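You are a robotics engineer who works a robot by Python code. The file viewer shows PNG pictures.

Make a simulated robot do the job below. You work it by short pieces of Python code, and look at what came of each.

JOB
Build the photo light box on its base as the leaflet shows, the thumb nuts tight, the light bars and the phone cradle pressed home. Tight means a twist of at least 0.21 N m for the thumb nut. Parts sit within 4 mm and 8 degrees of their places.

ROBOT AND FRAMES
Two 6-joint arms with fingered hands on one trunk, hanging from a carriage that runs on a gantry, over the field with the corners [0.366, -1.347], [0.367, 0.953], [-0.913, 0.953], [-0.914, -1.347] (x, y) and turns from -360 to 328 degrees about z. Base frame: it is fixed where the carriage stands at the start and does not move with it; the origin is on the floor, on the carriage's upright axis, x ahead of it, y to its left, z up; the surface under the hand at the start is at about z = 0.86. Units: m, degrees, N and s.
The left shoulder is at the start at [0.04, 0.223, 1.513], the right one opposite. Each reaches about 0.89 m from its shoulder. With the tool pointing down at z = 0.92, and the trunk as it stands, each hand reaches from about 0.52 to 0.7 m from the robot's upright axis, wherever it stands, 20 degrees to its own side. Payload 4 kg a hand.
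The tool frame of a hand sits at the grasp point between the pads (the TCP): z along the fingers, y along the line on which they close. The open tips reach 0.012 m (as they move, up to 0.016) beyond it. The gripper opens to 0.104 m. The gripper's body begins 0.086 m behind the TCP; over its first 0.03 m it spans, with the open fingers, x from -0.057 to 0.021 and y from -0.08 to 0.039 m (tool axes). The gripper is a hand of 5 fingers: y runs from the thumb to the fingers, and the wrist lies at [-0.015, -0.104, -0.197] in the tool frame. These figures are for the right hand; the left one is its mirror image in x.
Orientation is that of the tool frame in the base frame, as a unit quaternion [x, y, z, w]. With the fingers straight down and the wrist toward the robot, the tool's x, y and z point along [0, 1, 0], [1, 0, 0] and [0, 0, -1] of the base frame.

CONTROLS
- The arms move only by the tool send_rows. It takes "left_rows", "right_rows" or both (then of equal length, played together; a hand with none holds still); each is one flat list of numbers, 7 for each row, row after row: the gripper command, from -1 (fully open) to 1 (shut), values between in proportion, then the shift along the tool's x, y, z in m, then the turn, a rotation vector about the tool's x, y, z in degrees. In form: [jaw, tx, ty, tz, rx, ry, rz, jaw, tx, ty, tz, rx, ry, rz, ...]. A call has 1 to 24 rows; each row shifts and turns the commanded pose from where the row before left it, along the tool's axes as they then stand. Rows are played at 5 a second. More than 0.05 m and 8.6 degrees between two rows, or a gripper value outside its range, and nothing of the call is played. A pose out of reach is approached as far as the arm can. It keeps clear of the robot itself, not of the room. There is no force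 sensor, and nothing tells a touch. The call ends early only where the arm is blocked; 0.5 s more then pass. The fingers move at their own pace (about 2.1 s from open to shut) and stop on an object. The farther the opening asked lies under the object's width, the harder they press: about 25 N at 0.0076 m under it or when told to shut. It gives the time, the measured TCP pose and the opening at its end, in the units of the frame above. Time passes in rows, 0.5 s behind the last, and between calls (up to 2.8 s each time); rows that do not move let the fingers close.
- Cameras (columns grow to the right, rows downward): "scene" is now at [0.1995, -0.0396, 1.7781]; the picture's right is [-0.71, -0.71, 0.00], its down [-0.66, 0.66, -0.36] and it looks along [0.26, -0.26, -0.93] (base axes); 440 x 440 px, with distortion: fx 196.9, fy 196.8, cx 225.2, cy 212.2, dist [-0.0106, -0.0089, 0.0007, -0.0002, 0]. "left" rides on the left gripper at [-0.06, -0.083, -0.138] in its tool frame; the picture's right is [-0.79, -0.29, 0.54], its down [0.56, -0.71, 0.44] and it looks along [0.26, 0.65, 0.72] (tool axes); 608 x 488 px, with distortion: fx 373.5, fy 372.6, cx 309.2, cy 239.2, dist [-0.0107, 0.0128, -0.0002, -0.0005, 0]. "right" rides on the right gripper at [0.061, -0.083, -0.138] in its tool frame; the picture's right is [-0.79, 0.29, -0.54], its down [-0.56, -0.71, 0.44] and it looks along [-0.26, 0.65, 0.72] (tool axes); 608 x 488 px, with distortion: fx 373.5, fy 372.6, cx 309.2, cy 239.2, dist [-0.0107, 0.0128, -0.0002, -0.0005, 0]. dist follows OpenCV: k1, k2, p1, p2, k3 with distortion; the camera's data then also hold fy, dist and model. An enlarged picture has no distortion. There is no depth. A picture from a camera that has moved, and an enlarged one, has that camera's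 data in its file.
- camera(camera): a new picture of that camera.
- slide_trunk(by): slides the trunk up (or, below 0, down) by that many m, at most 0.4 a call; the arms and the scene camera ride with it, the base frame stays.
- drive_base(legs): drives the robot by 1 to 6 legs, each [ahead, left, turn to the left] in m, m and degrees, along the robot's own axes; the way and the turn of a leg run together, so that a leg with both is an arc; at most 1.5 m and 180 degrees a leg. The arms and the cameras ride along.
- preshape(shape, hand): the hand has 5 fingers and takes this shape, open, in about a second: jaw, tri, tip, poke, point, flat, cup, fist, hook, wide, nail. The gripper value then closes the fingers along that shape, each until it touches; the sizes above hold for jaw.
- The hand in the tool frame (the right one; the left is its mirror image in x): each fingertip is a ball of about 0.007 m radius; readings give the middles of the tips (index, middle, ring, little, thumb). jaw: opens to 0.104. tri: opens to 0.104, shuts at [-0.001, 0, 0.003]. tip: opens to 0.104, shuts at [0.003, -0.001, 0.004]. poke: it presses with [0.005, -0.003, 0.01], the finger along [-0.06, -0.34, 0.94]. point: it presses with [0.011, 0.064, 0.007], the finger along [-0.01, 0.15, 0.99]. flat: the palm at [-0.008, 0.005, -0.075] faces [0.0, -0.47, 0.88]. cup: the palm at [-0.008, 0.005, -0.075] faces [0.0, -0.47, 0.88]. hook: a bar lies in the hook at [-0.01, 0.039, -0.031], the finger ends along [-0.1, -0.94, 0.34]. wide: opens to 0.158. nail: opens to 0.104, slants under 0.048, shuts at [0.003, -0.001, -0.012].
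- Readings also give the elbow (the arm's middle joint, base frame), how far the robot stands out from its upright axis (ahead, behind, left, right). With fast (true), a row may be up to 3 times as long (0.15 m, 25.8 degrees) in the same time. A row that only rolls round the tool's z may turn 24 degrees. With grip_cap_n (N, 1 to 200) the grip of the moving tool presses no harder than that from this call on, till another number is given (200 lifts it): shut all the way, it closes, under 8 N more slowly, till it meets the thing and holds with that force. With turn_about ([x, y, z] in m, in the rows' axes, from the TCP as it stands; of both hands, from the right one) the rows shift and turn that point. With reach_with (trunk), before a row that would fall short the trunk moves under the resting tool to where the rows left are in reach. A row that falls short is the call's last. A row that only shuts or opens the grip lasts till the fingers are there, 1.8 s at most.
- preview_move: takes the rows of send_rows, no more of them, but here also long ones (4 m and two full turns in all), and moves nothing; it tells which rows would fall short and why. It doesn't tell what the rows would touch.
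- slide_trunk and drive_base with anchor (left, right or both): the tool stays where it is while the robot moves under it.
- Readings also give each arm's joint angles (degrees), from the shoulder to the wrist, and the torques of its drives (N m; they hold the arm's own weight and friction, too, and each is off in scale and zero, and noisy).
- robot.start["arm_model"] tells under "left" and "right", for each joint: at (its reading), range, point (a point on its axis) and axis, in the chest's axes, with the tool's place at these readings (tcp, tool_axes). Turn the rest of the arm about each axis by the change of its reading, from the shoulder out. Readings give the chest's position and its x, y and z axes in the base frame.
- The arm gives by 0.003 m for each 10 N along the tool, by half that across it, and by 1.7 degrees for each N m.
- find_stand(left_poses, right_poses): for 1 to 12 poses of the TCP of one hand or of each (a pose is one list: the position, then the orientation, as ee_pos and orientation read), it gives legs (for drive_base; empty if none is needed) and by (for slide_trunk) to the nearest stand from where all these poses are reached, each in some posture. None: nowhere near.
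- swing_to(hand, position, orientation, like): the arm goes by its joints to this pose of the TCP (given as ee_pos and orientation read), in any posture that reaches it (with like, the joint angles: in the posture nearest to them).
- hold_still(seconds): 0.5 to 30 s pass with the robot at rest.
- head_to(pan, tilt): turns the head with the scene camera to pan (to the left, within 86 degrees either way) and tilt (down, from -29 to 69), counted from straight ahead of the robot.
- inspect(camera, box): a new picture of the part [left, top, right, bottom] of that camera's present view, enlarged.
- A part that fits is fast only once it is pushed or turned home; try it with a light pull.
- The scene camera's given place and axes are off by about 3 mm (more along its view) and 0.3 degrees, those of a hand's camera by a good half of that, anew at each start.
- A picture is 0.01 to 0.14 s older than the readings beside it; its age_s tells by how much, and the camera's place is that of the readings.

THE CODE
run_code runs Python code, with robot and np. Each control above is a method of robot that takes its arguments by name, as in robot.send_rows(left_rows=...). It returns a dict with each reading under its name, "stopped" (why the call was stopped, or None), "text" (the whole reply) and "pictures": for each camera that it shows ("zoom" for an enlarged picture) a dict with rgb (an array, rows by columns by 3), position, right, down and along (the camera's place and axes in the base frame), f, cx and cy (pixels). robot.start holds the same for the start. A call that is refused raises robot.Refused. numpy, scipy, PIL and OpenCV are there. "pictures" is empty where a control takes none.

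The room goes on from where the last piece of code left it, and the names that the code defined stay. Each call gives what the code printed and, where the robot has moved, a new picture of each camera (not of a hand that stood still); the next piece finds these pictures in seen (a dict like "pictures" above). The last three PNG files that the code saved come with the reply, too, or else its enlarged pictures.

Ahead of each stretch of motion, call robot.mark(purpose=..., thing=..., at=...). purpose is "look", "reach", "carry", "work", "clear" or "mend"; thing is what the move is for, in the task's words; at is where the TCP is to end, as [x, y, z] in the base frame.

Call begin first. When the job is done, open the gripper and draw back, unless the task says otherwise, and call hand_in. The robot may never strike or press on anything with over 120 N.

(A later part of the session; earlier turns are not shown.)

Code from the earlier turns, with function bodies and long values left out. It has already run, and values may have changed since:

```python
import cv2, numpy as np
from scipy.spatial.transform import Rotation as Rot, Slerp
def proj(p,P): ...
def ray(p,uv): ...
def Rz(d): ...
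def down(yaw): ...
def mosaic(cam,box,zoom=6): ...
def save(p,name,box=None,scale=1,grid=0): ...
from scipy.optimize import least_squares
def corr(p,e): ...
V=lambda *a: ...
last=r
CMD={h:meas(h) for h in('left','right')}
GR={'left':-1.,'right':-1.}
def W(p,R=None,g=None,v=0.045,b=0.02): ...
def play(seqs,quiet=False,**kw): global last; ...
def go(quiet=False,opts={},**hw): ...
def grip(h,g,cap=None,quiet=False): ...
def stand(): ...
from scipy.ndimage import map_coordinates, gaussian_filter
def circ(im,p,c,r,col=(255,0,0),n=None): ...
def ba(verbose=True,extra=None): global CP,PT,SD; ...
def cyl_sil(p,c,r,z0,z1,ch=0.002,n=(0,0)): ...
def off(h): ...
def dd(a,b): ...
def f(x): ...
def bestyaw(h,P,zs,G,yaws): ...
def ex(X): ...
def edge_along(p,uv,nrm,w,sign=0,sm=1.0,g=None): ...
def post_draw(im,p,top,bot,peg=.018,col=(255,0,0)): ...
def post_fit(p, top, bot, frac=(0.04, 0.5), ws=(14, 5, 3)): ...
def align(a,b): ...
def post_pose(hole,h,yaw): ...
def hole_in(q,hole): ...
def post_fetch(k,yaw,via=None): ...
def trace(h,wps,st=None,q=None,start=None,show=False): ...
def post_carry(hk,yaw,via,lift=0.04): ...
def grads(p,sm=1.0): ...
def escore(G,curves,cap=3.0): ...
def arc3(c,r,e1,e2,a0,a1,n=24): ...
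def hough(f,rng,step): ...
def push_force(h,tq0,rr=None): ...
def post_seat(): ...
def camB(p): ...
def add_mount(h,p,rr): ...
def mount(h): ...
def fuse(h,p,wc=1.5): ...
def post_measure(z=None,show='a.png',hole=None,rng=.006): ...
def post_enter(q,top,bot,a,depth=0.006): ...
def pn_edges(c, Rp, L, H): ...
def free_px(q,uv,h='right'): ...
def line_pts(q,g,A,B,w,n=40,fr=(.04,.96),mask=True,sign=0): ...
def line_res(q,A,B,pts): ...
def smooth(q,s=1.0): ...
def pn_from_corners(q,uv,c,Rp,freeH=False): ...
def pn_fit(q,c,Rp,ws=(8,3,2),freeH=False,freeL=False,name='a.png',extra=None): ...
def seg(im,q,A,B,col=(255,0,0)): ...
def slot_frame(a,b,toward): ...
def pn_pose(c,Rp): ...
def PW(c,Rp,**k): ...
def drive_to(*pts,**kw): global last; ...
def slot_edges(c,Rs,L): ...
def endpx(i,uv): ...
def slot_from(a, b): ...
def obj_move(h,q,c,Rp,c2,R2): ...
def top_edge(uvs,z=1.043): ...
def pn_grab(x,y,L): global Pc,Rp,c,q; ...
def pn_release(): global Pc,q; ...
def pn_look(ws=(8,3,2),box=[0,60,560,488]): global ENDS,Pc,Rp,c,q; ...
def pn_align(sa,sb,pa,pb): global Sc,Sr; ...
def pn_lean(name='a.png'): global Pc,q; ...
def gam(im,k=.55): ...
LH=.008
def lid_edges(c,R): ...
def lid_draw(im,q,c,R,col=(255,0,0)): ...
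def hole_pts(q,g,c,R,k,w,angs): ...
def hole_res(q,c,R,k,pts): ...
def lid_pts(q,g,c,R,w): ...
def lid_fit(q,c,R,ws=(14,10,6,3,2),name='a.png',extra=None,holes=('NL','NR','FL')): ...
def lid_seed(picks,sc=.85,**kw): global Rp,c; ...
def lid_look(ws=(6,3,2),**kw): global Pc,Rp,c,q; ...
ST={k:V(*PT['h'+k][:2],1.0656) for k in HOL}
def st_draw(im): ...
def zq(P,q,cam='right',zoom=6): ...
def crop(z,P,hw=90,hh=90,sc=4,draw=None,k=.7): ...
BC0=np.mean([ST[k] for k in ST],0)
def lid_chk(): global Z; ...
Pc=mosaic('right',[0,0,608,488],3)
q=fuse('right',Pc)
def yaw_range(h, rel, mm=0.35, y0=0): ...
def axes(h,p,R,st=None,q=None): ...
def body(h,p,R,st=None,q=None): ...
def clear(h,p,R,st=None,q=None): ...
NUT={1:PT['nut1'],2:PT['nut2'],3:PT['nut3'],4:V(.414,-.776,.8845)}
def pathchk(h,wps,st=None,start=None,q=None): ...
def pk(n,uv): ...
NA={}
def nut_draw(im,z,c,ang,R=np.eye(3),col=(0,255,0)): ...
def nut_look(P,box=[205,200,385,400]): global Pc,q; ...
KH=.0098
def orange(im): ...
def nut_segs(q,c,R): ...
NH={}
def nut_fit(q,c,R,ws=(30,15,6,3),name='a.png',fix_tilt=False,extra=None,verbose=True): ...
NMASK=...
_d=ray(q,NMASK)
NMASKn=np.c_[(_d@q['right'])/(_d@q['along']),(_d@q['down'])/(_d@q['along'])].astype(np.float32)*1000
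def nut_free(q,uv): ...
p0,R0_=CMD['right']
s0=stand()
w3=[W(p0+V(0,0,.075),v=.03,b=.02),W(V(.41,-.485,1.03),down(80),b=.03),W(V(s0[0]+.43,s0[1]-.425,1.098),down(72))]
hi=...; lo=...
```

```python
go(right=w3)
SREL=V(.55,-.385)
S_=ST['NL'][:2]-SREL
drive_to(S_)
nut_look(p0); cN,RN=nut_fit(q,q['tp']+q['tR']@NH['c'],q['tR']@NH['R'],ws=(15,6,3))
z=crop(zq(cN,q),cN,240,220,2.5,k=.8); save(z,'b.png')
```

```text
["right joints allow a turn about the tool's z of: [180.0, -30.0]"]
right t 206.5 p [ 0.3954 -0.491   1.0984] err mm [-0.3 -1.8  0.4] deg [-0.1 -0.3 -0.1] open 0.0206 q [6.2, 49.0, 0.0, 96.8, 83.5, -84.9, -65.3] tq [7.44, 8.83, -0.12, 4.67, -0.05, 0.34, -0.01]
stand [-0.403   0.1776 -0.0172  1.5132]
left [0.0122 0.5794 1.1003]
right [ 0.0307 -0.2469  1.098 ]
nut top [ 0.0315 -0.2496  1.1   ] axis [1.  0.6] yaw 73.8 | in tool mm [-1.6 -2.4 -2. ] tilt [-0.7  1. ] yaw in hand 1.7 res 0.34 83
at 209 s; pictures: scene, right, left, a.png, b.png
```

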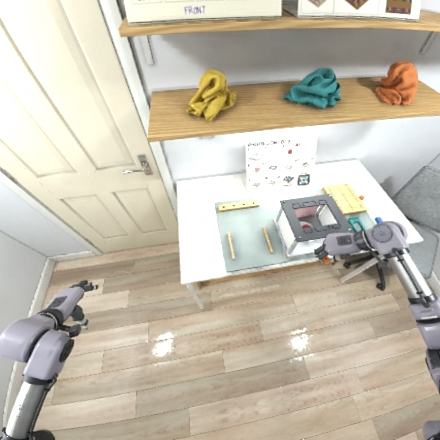

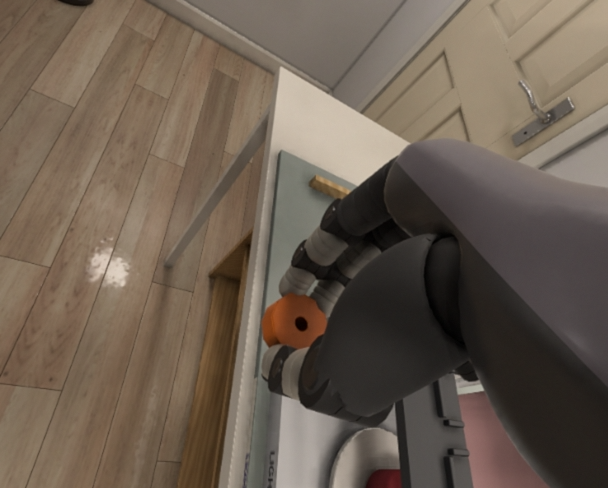

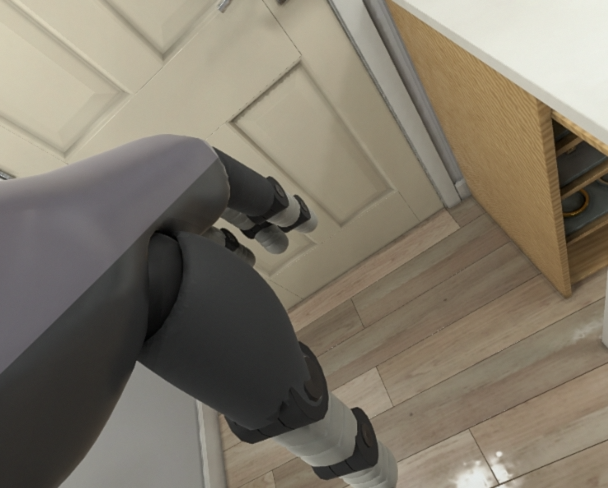

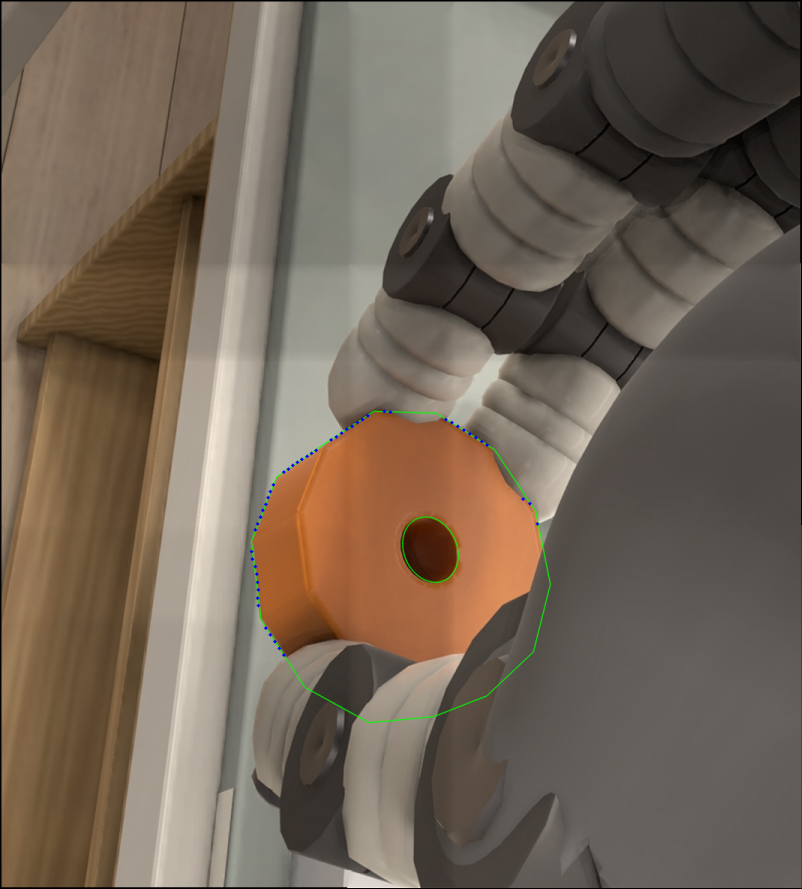

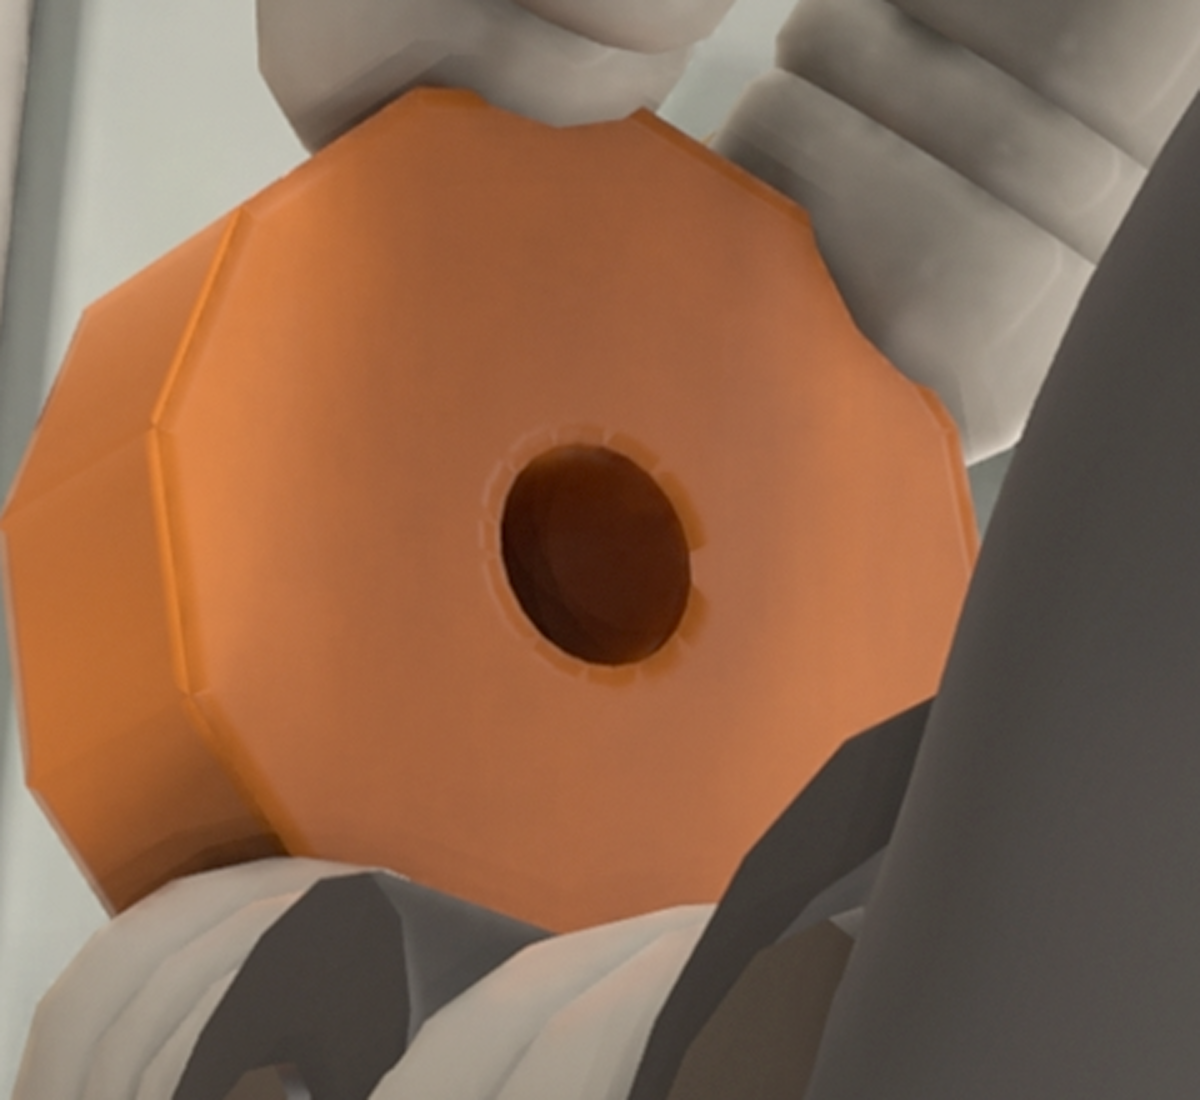

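```python
NC=V(-.0018,-.0019,-.0013)   # nut top centre in the tool frame (camera's view)
Rs=down(90); Ph=ST['NL']+V(0,0,.0155+.019)-Rs@NC
wps=[W(Ph,Rs)]; print(pathchk('right',wps)); go(right=wps)
def stud_look(k,box=[120,200,385,460],ws=(15,6,3)):
    global Pc,q,cN,RN,ZS
    Pc=mosaic('right',box,6); q=fuse('right',Pc); s=ST[k]
    def ex(im):
        circ(im,q,s,.002,(255,0,0),n=V(0,0,1)); circ(im,q,s+V(.0005,0,-.01),.0045,(255,0,0),n=V(0,0,1)); lid_draw(im,q,LIDC,np.eye(3))
    cN,RN=nut_fit(q,q['tp']+q['tR']@NH['c'],q['tR']@NH['R'],ws=ws,extra=ex)
LIDC=V(BC0[0]+.0005,BC0[1],1.0556)
stud_look('NL')
```

```text
(6, ((0.067, 'thumb', 'nNL'), array([ 0.147, -0.205,  1.099])), 0.52)
["right joints allow a turn about the tool's z of: [220.0, -30.0]"]
right t 211.0 p [ 0.1466 -0.2041  1.0981] err mm [-0.5  0.5 -0.7] deg [ 0.  -0.   0.2] open 0.021 q [40.6, 24.1, 0.0, 60.1, 56.6, -107.5, -91.9] tq [12.82, 4.86, -0.37, 6.76, -0.05, 0.11, 0.09]
nut top [ 0.1481 -0.207   1.1012] axis [-0.1  1.7] yaw 90.4 | in tool mm [-1.3 -2.8 -2.7] tilt [0.2 1.7] yaw in hand 0.3 res 0.23 81
at 211 s; pictures: scene, right, a.png
```

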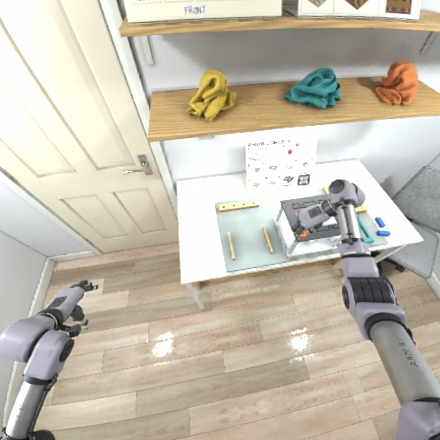

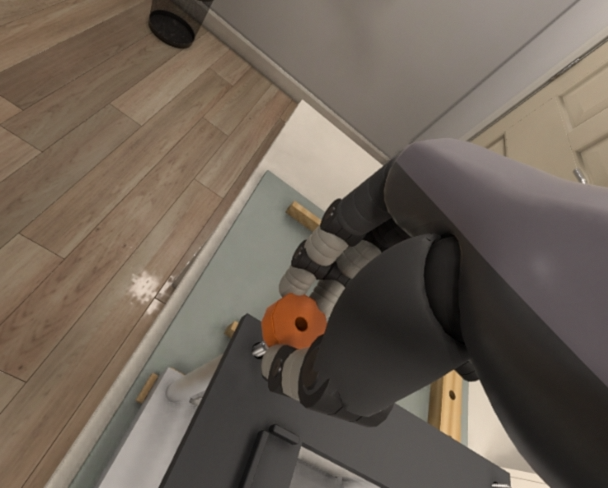

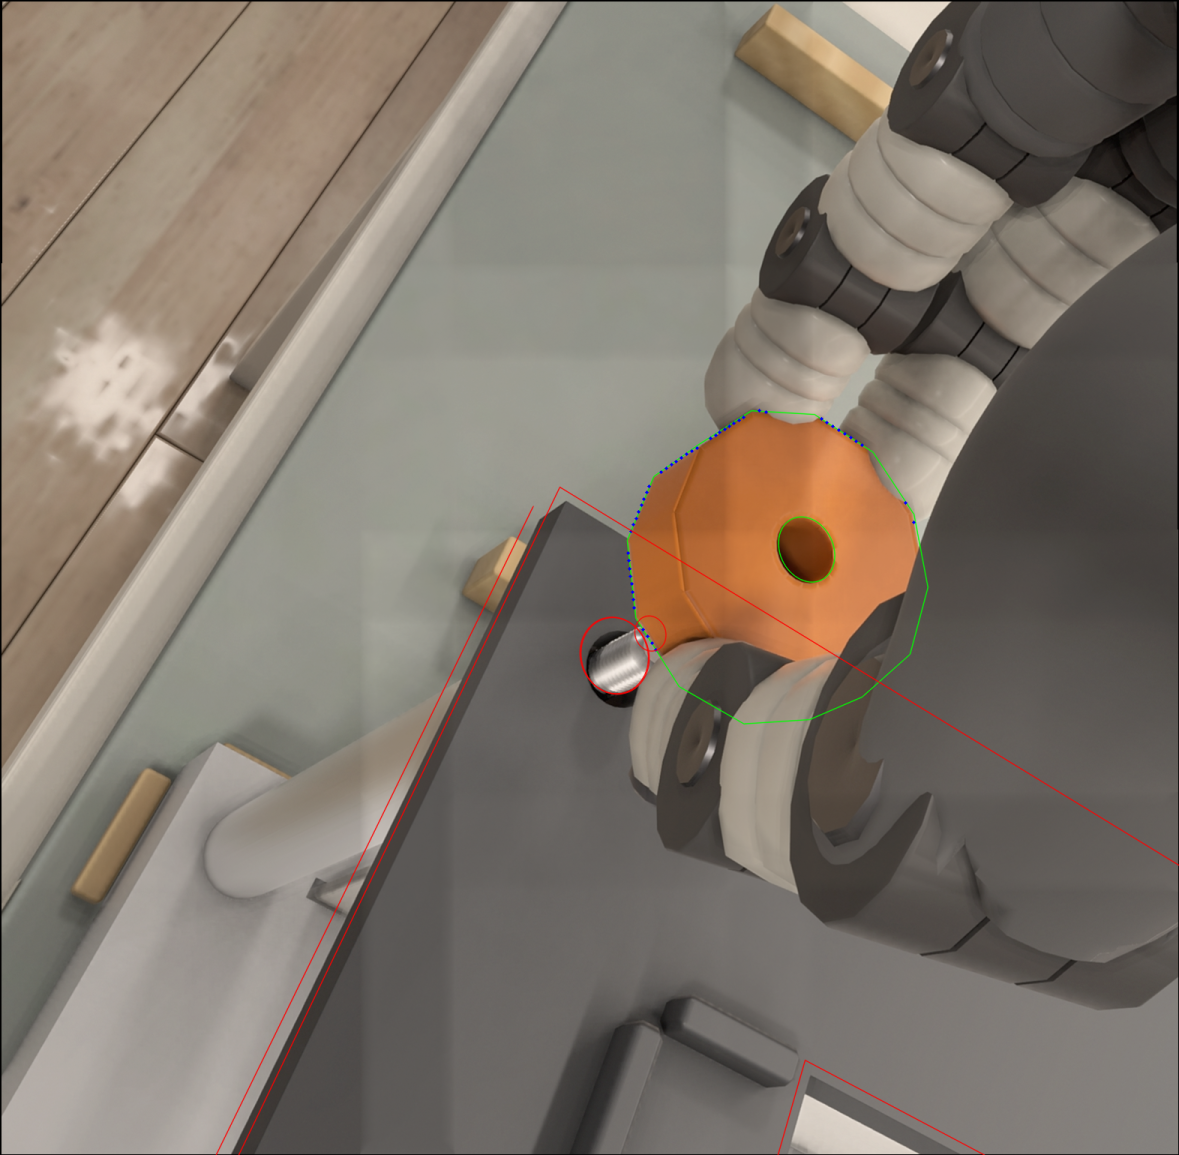

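```python
HM2=np.array([[255,345],[258,300],[275,275],[292,240],[300,222],[325,190],[385,150],[410,135],[450,138],[530,165],[612,180],[612,495],[540,495],[490,420],[465,385],[440,385],[395,440],[350,440],[295,432],[250,415],[245,375]],np.float32)
def free2(q,uv,mg=4):
    d=ray(q,uv); u=373.5*(d@q['right'])/(d@q['along'])+309.2; v=372.6*(d@q['down'])/(d@q['along'])+239.2; Hh,Ww=q['rgb'].shape[:2]
    return np.array([cv2.pointPolygonTest(HM2,(float(a),float(b)),True)<-mg and 10<x<Ww-10 and 10<y<Hh-10 for a,b,(x,y) in zip(u,v,uv)])
def lid_vis(q,c):
    # silhouette-like edges: each rim edge by its top line, and by its bottom line where its face is seen
    out=[]; pos=q['position']-c
    for hx,hy,sg in((.11,.13,1),(.055,.085,-1)):
        for A,B,n in(((hx,-hy),(hx,hy),(1,0)),((-hx,-hy),(-hx,hy),(-1,0)),((-hx,hy),(hx,hy),(0,1)),((-hx,-hy),(hx,-hy),(0,-1))):
            A=V(*A,0);B=V(*B,0);n=V(*n,0)*sg; t=n@(pos-A)
            if t>0.004: out.append((A-V(0,0,LH),B-V(0,0,LH),'bot',sg))
            if t<0 or t>.03: out.append((A,B,'top' if t>0 else 'sil',sg))
    return out
def lid_reg(q,c=None,ws=(14,6,3),st=.002,sr=.15,mask=None,verbose=True,im=None):
    c=LIDC if c is None else c; g=smooth(q); e=np.zeros(6)
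    for w in ws:
        p=corr(q,e); obs=[]
        for A,B,kind,sg in lid_vis(p,c):
            if kind=='top' and w>6: continue
            P=c+A+np.linspace(.03,.97,60)[:,None]*(B-A); P=P[(P-p['position'])@p['along']>.04]
            if len(P)<2: continue
            uv=proj(p,P); d=uv[-1]-uv[0]; n=V(d[1],-d[0])/np.linalg.norm(d); ok=free2(p,uv)
            if mask is not None: ok&=mask(p,P,uv)
            if ok.sum()>2: obs.append((P[0],P[-1],edge_along(p,uv[ok],np.tile(n,(ok.sum(),1)),w,0,g=g)))
        f=lambda x:np.r_[np.concatenate([line_res(corr(q,x),A,B,pts) for A,B,pts in obs])*.5,x/np.array([st]*3+[np.radians(sr)]*3)]
        s=least_squares(f,e,x_scale=.001,loss='soft_l1' if w>6 else 'cauchy',f_scale=max(.6,w/10)); e=s.x
    p=corr(q,e); dR=camB(p)@camB(q).T; p['tR']=dR@q['tR']; p['tp']=p['position']+dR@(q['tp']-q['position'])
    if verbose: print('reg: TCP shift mm',((p['tp']-q['tp'])*1000).round(1),'rot',np.degrees(e[3:]).round(2),'res',np.median(np.abs(s.fun[:-6]*2)).round(2),np.percentile(np.abs(s.fun[:-6]*2),85).round(2),[len(o[2]) for o in obs])
    p['obs']=obs; return p
def full_look(name='b.png',**kw):
    global QF
    P_=mosaic('right',[0,0,608,488],3); QF=lid_reg(fuse('right',P_),**kw); im=gam(QF['rgb'],.7); lid_draw(im,QF,LIDC,np.eye(3))
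    for k,s in ST.items():
        if (s-QF['position'])@QF['along']>.04: circ(im,QF,s,.003,(0,255,0),n=V(0,0,1)); circ(im,QF,PT['h'+k],.008,(0,255,0),n=V(0,0,1))
    for o in QF['obs']:
        for u in o[2]: cv2.circle(im,(int(u[0]),int(u[1])),2,(0,0,255),-1)
    if name: save(im,name,scale=.75)
    return QF
full_look()
print(QF['tp'],CMD['right'][0])
```

```text
reg: TCP shift mm [-1.6  0.8  0.7] rot [ 0.01 -0.04 -0.12] res 0.03 0.27 [19, 19, 24, 6, 30, 30]
[ 0.1452 -0.2034  1.0993] [ 0.1471 -0.2046  1.0988]
at 211 s; pictures: b.png
```

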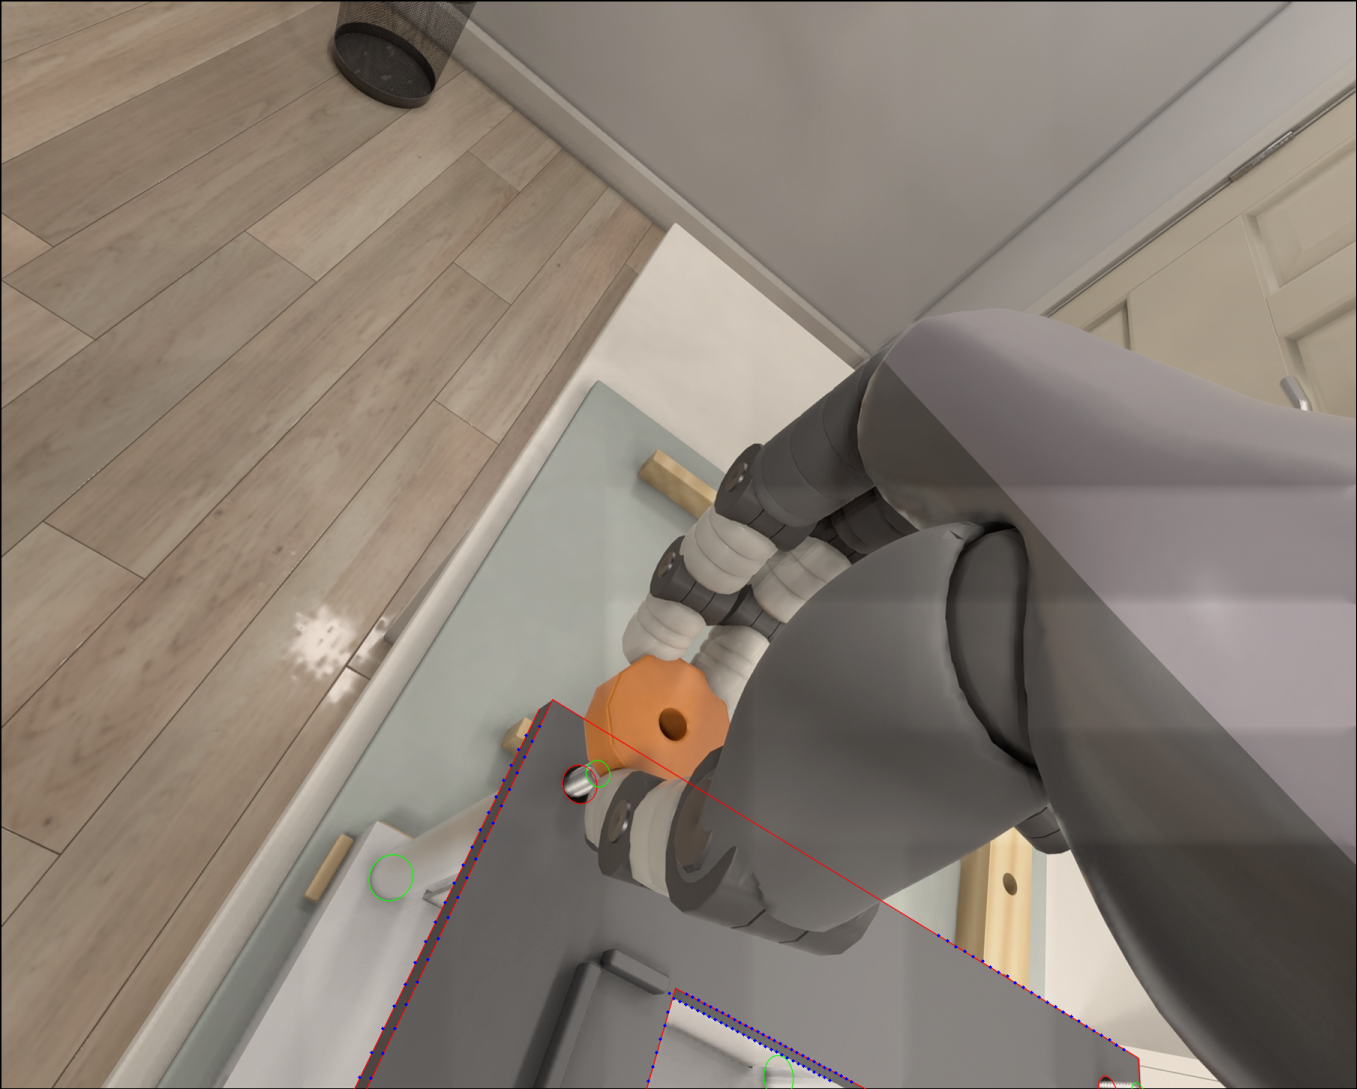

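```python
print(last['right_fingertips'])
NC=V(-.0015,-.0026,-.0020)
def nut_now(): return QF['tp']+QF['tR']@NC
cn=nut_now(); print('nut top',cn,'off stud mm',(cn-ST['NL'])*1000, Rot.from_matrix(QF['tR']@Rs.T).as_rotvec(degrees=True))
d=ST['NL']+V(0,0,.0155)-cn
Pe=CMD['right'][0]+d     # nut's bottom level with the stud's top
go(right=[W(Pe+V(0,0,.010),v=.006,b=.003),W(Pe+V(0,0,.002),v=.004)]); tq0=np.array(last['right_joint torques'])
full_look(); print('off',(nut_now()-ST['NL']-V(0,0,.0155))*1000)
```

```text
[[0.0071, 0.0156, 0.004], [-0.0099, 0.0169, 0.0038], [-0.0275, -0.005, -0.0647], [-0.0435, -0.0068, -0.0712], [-0.0007, -0.0201, 0.0022]]
nut top [ 0.1467 -0.206   1.1013] off stud mm [-2.1559  0.4631 35.6615] [-0.0453 -0.0237  0.2503]
["right joints allow a turn about the tool's z of: [250.0, -20.0]"]
right t 212.0 p [ 0.1475 -0.2049  1.0825] err mm [-1.7  0.1  1.9] deg [0.  0.1 0.1] open 0.021 q [41.2, 23.3, 0.0, 56.1, 55.0, -105.3, -94.8] tq [13.12, 4.6, -0.29, 7.03, -0.03, -0.06, 0.04]
reg: TCP shift mm [-1.7  0.8  0.5] rot [ 0.   -0.04 -0.06] res 0.07 0.26 [19, 18, 22, 6, 30, 30]
off [-1.0874  0.2016  2.8083]
at 212 s; pictures: scene, right, b.png
```

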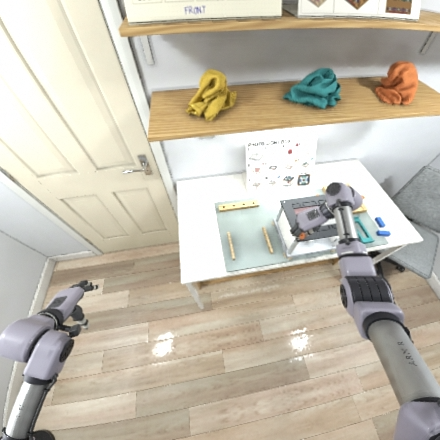

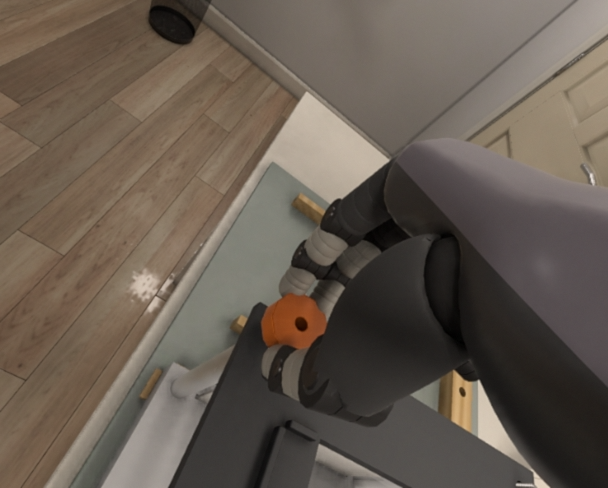

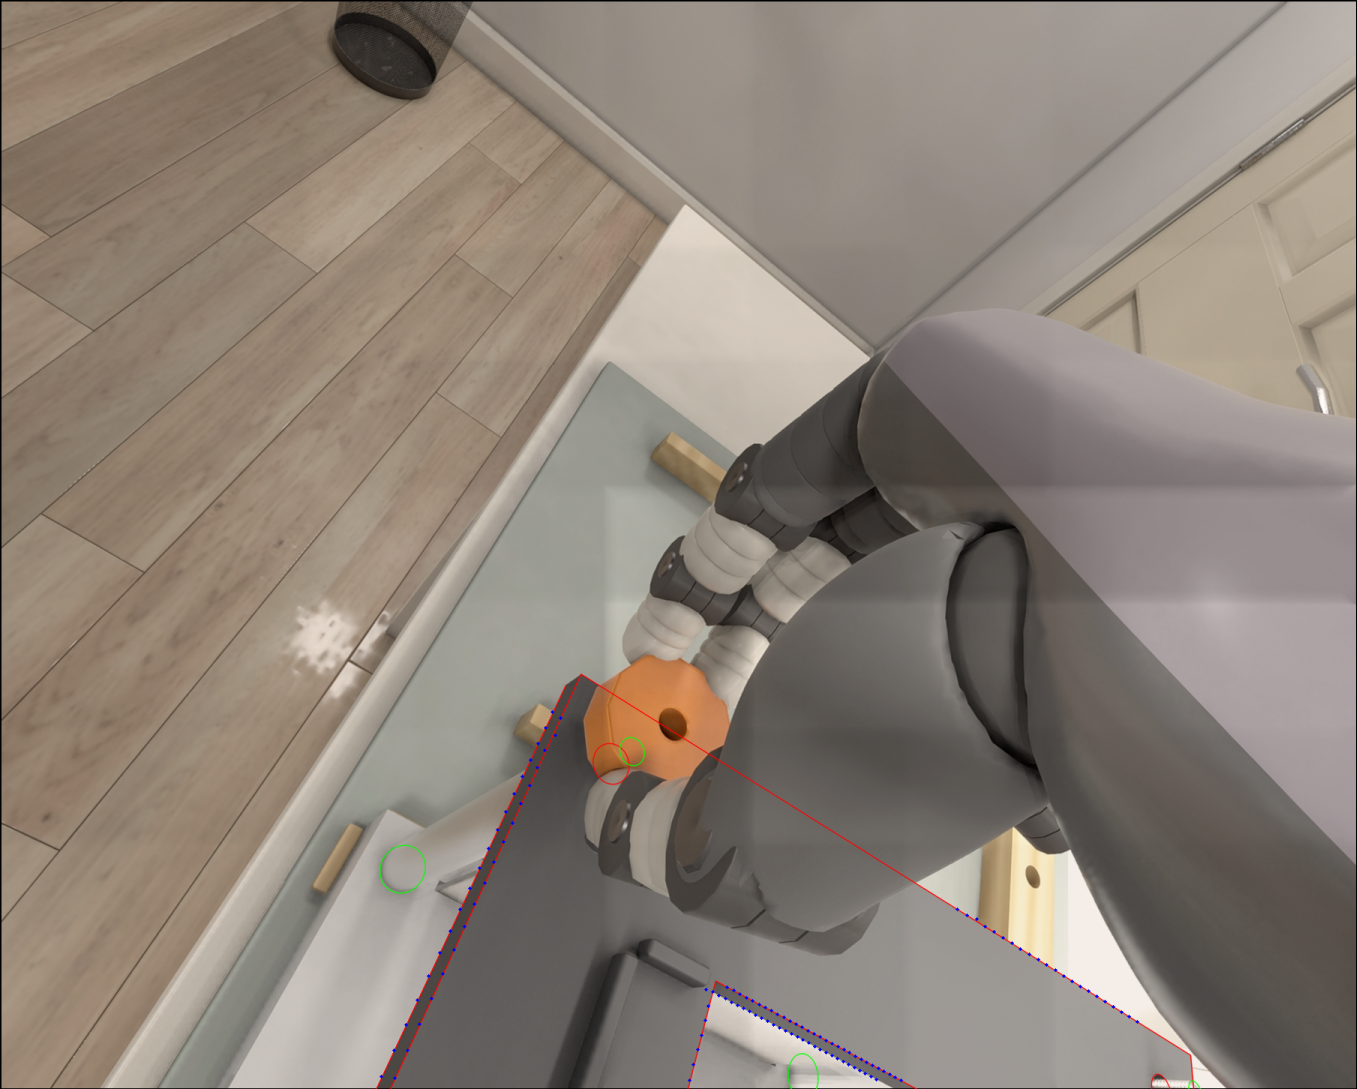

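```python
def status(k):
    full_look(); o=(nut_now()-ST[k]-V(0,0,.0155))*1000; print('off',o.round(1),'N',round(push_force('right',tq0),1)); return o
p0=CMD['right'][0]
go(right=[W(p0+V(.0012,-.0001,-.002),v=.002,b=.0005),W(p0+V(.0012,-.0001,-.0075),v=.002)])
status('NL'); nut_look(p0); cN,RN=nut_fit(q,q['tp']+q['tR']@NH['c'],q['tR']@NH['R'],ws=(15,6,3))
```

```text
["right joints allow a turn about the tool's z of: [240.0, -20.0]"]
right t 213.2 p [ 0.1491 -0.2052  1.0733] err mm [-1.3 -0.1  0.2] deg [-0.1  0.   0.1] open 0.0208 q [42.0, 22.9, 0.0, 53.4, 54.0, -104.1, -96.5] tq [12.09, 5.01, -0.42, 6.43, -0.05, 0.03, 0.07]
reg: TCP shift mm [-2.   0.6  0.3] rot [ 0.01 -0.04 -0.28] res 0.03 0.26 [19, 17, 18, 6, 30, 28]
off [ 0.2 -0.3 -5. ] N 1.7
nut top [ 0.1509 -0.2076  1.0767] axis [0.3 1.4] yaw 90.0 | in tool mm [-1.2 -2.8 -2.9] tilt [-0.3  1.4] yaw in hand -0.1 res 0.21 84
at 213 s; pictures: scene, right, b.png, a.png
```

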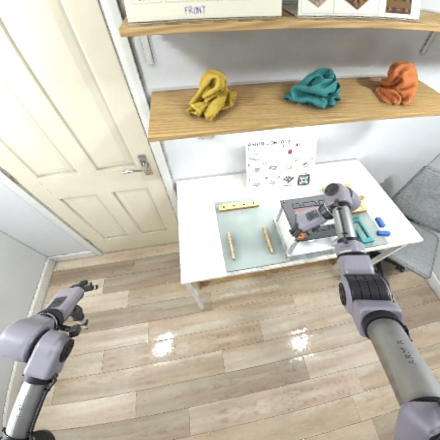

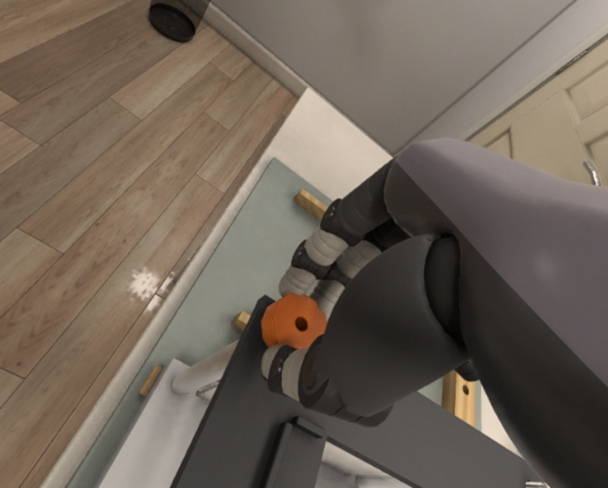

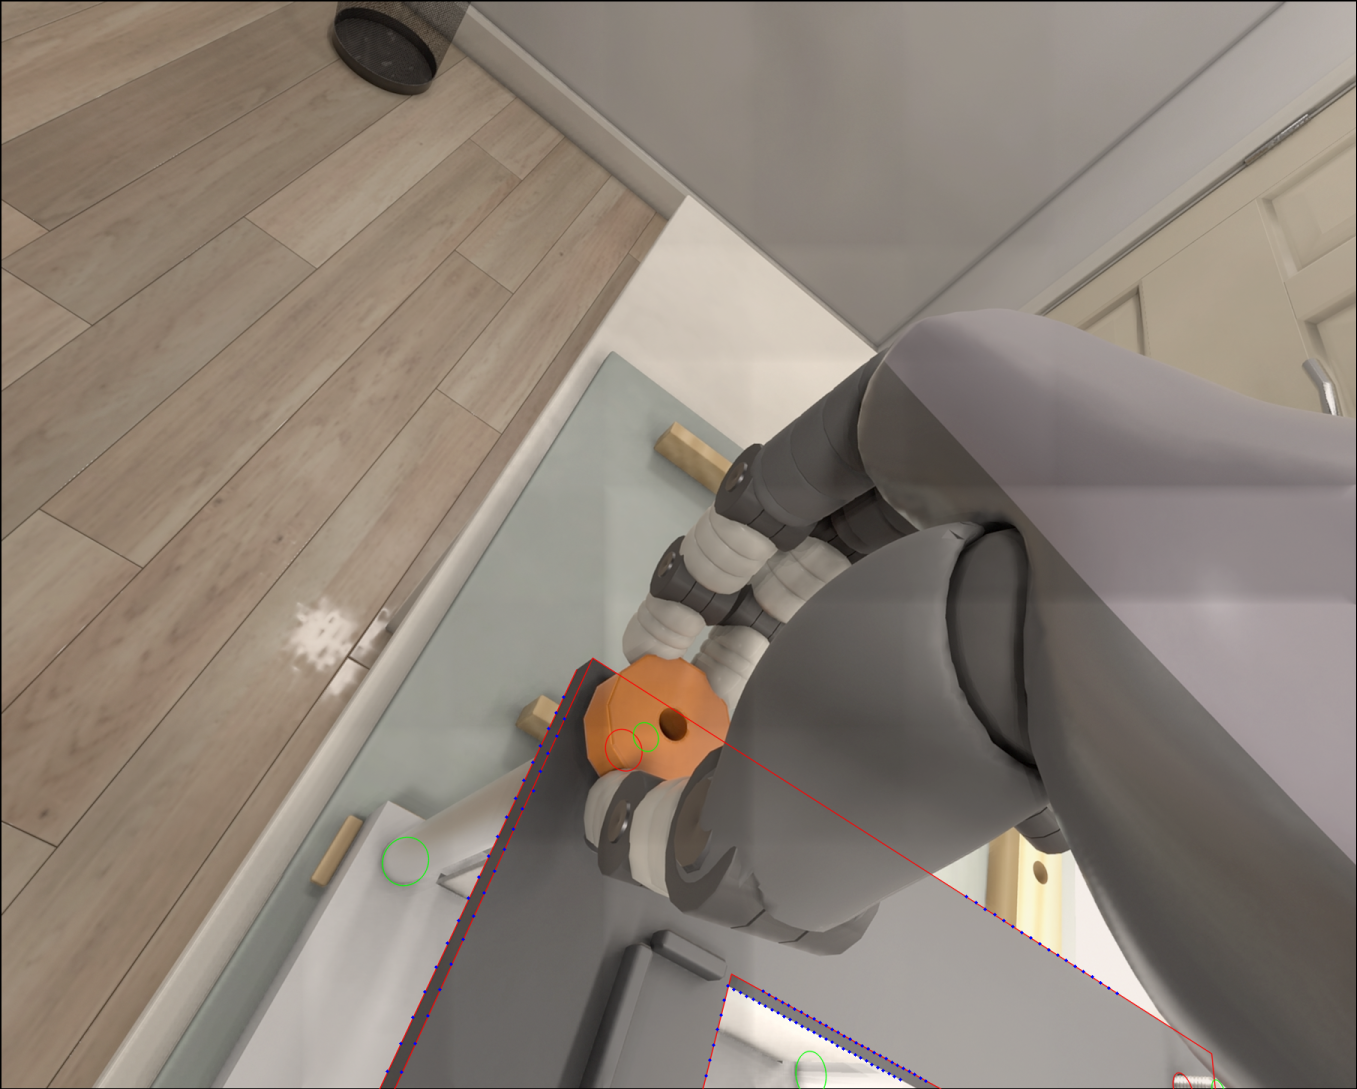

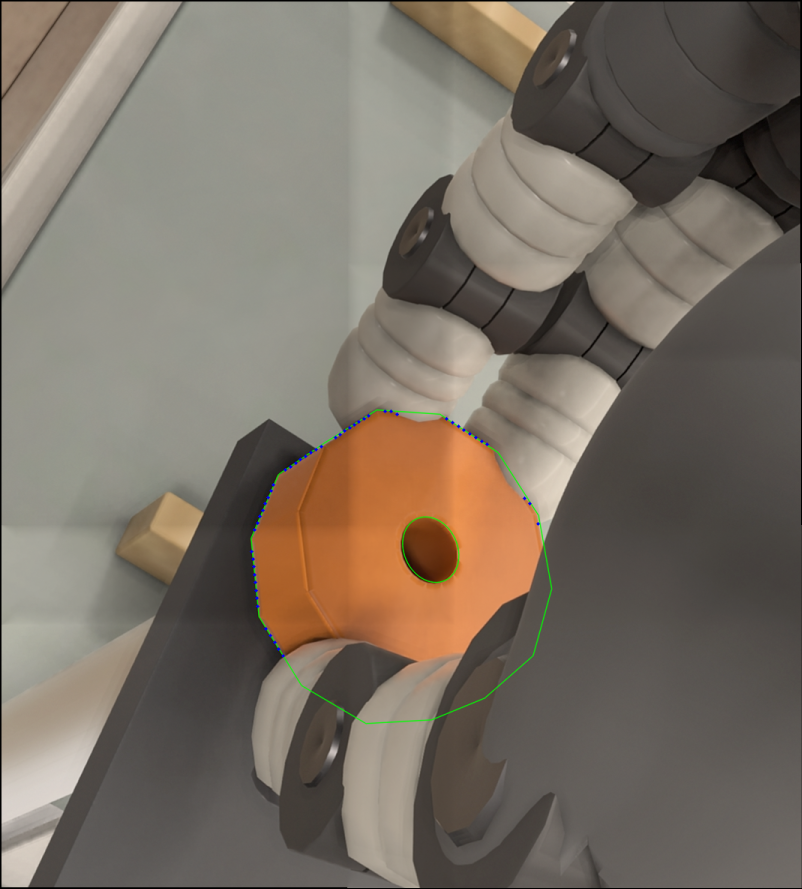

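```python
p0=CMD['right'][0]
go(right=[W(p0+V(0,0,-.003),v=.002)])
status('NL'); nut_look(p0); cN,RN=nut_fit(q,q['tp']+q['tR']@NH['c'],q['tR']@NH['R'],ws=(15,6,3))
```

```text
["right joints allow a turn about the tool's z of: [240.0, -20.0]"]
right t 213.8 p [ 0.1505 -0.206   1.0732] err mm [ 0.1 -0.9  3.1] deg [-0.  -0.1  0.2] open 0.0213 q [42.2, 22.8, 0.0, 52.9, 53.8, -103.9, -96.8] tq [10.8, 4.35, -0.37, 4.58, -0.37, 0.43, -0.15]
reg: TCP shift mm [-2.7  0.9  1.5] rot [ 0.   -0.04 -0.19] res 0.03 0.26 [19, 16, 17, 6, 30, 28]
off [ 0.3 -0.2 -5.7] N 6.7
nut top [ 0.1517 -0.2081  1.0755] axis [0.6 1.1] yaw 89.9 | in tool mm [-1.3 -3.  -3.6] tilt [-0.6  1.1] yaw in hand -0.2 res 0.23 85
at 214 s; pictures: scene, b.png, a.png
```

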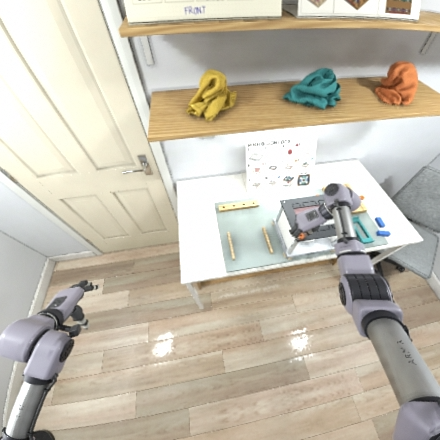

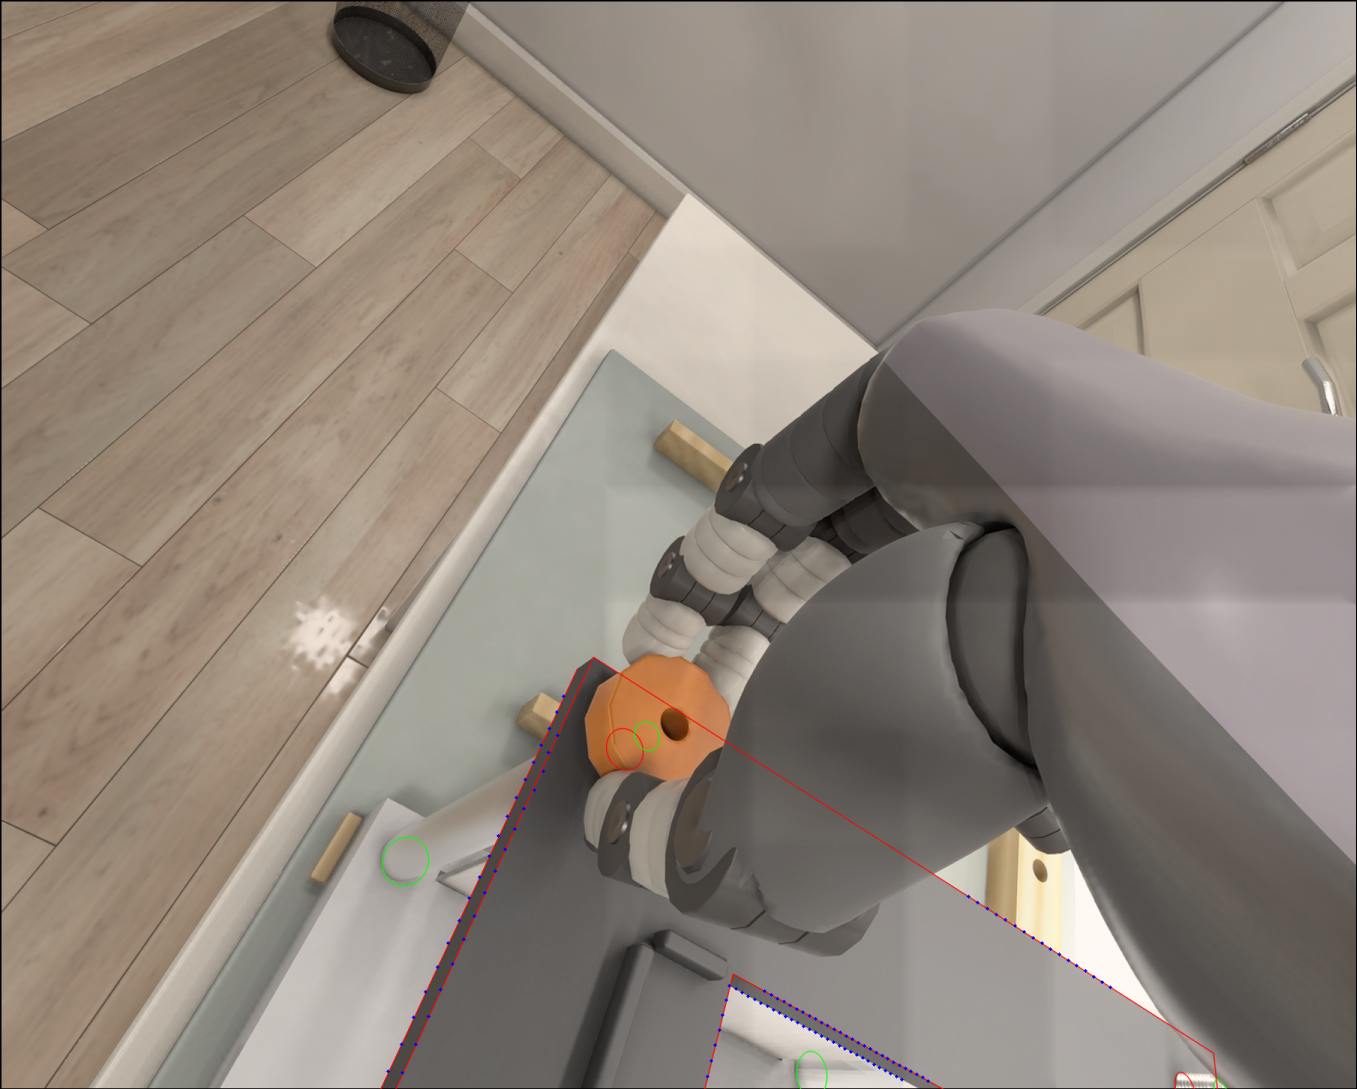

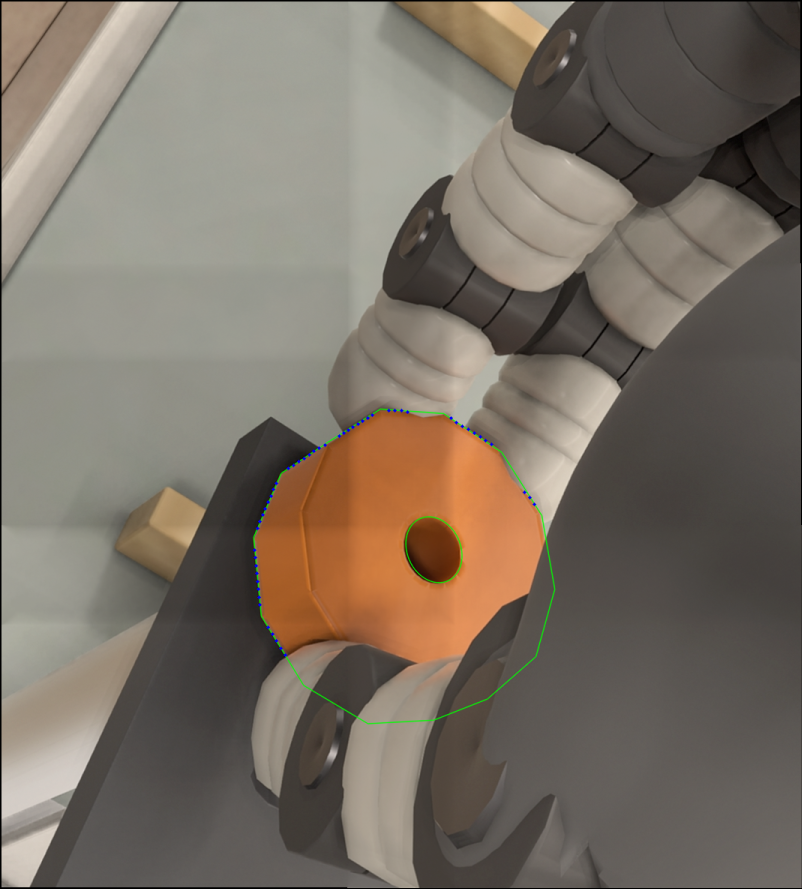

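```python
NA_=V(-.0013,-.0012,0)   # nut's axis in the tool frame (from the fingertips)
def yaw_of(R): y=R[:,1]; return float(np.degrees(np.arctan2(y[1],y[0])))
def turn_seq(dyaw,dz=0.,g=None,step=8.2,shift=V(0,0,0),ramp=2,start=None):
    p,R=start or CMD['right']; C=p+R@NA_; n=int(np.ceil(abs(dyaw)/step+ramp*.67))
    w=np.ones(n)
    for i in range(min(ramp,n//2)): w[i]=w[-1-i]=(i+1)/(ramp+1)
    while np.abs(dyaw)*w.max()/w.sum()>step: w=np.insert(w,len(w)//2,1)
    t=np.cumsum(w)/w.sum(); g=GR['right'] if g is None else g
    return [(C+V(0,0,dz)*s+shift*min(1,s*4)-Rz(dyaw*s)@R@NA_,Rz(dyaw*s)@R,g) for s in t]
def j6(): return last['right_joint torques'][6]
def nut_meas(k,name='a.png',verbose=True):
    global Pc,q,cN,RN
    full_look(name=None,verbose=verbose); Pc=mosaic('right',[205,200,385,400],6); q={**Pc,**{a:QF[a] for a in('position','right','down','along','tp','tR')}}
    cN,RN=nut_fit(q,q['tp']+q['tR']@NH['c'],q['tR']@NH['R'],ws=(25,12,6,3),name=name,verbose=verbose)
    d=ray(q,proj(q,cN)); t=((ST[k]-q['position'])[:2]@d[:2])/(d[:2]@d[:2]); X=q['position']+t*d
    print('  nut top above lid: by size %.1f, on the stud axis %.1f mm; off axis'%((cN[2]-1.0556)*1000,(X[2]-1.0556)*1000),((cN-ST[k])[:2]*1000).round(1),'TCP z',round(QF['tp'][2],4),'j6',j6())
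    return X[2]-1.0556
nut_meas('NL')
robot.mark(purpose='work',thing='thumb nut',at=[float(x) for x in ST['NL']+V(0,0,.004)])
play({'right':turn_seq(-90,dz=-.0003,shift=V(-.0005,0,.001))})
nut_meas('NL')
```

```text
reg: TCP shift mm [-2.7  0.9  1.4] rot [-0.   -0.05 -0.2 ] res 0.05 0.26 [19, 16, 17, 6, 30, 28]
nut top [ 0.1489 -0.2071  1.077 ] axis [0.5 1.2] yaw 90.0 | in tool mm [-1.3 -3.  -3.6] tilt [-0.6  1.1] yaw in hand -0.2 res 0.23 85
  nut top above lid: by size 21.4, on the stud axis 20.7 mm; off axis [ 0.1 -0.7] TCP z 1.0734 j6 -0.15
["right joints allow a turn about the tool's z of: [150.0, -110.0]"]
right t 216.9 p [ 0.1509 -0.2054  1.0746] err mm [-1.5 -0.4  3.8] deg [-0.  -0.3  0.5] open 0.0214 q [13.3, 18.9, 0.0, 94.6, 18.6, -70.4, 1.2] tq [7.62, 3.6, -0.23, 5.66, -0.71, 0.52, 0.01]
reg: TCP shift mm [-0.2  0.8  1. ] rot [ 0.02 -0.07 -0.34] res 0.2 0.28 [9, 13, 13, 46, 36]
nut top [ 0.1485 -0.2058  1.0768] axis [1.4 0. ] yaw 2.2 | in tool mm [-1.4 -3.  -3.2] tilt [-0.1  1.5] yaw in hand 1.7 res 0.21 82
  nut top above lid: by size 21.2, on the stud axis 20.2 mm; off axis [-0.4  0.7] TCP z 1.0736 j6 0.01
at 217 s; pictures: scene, right, a.png
```

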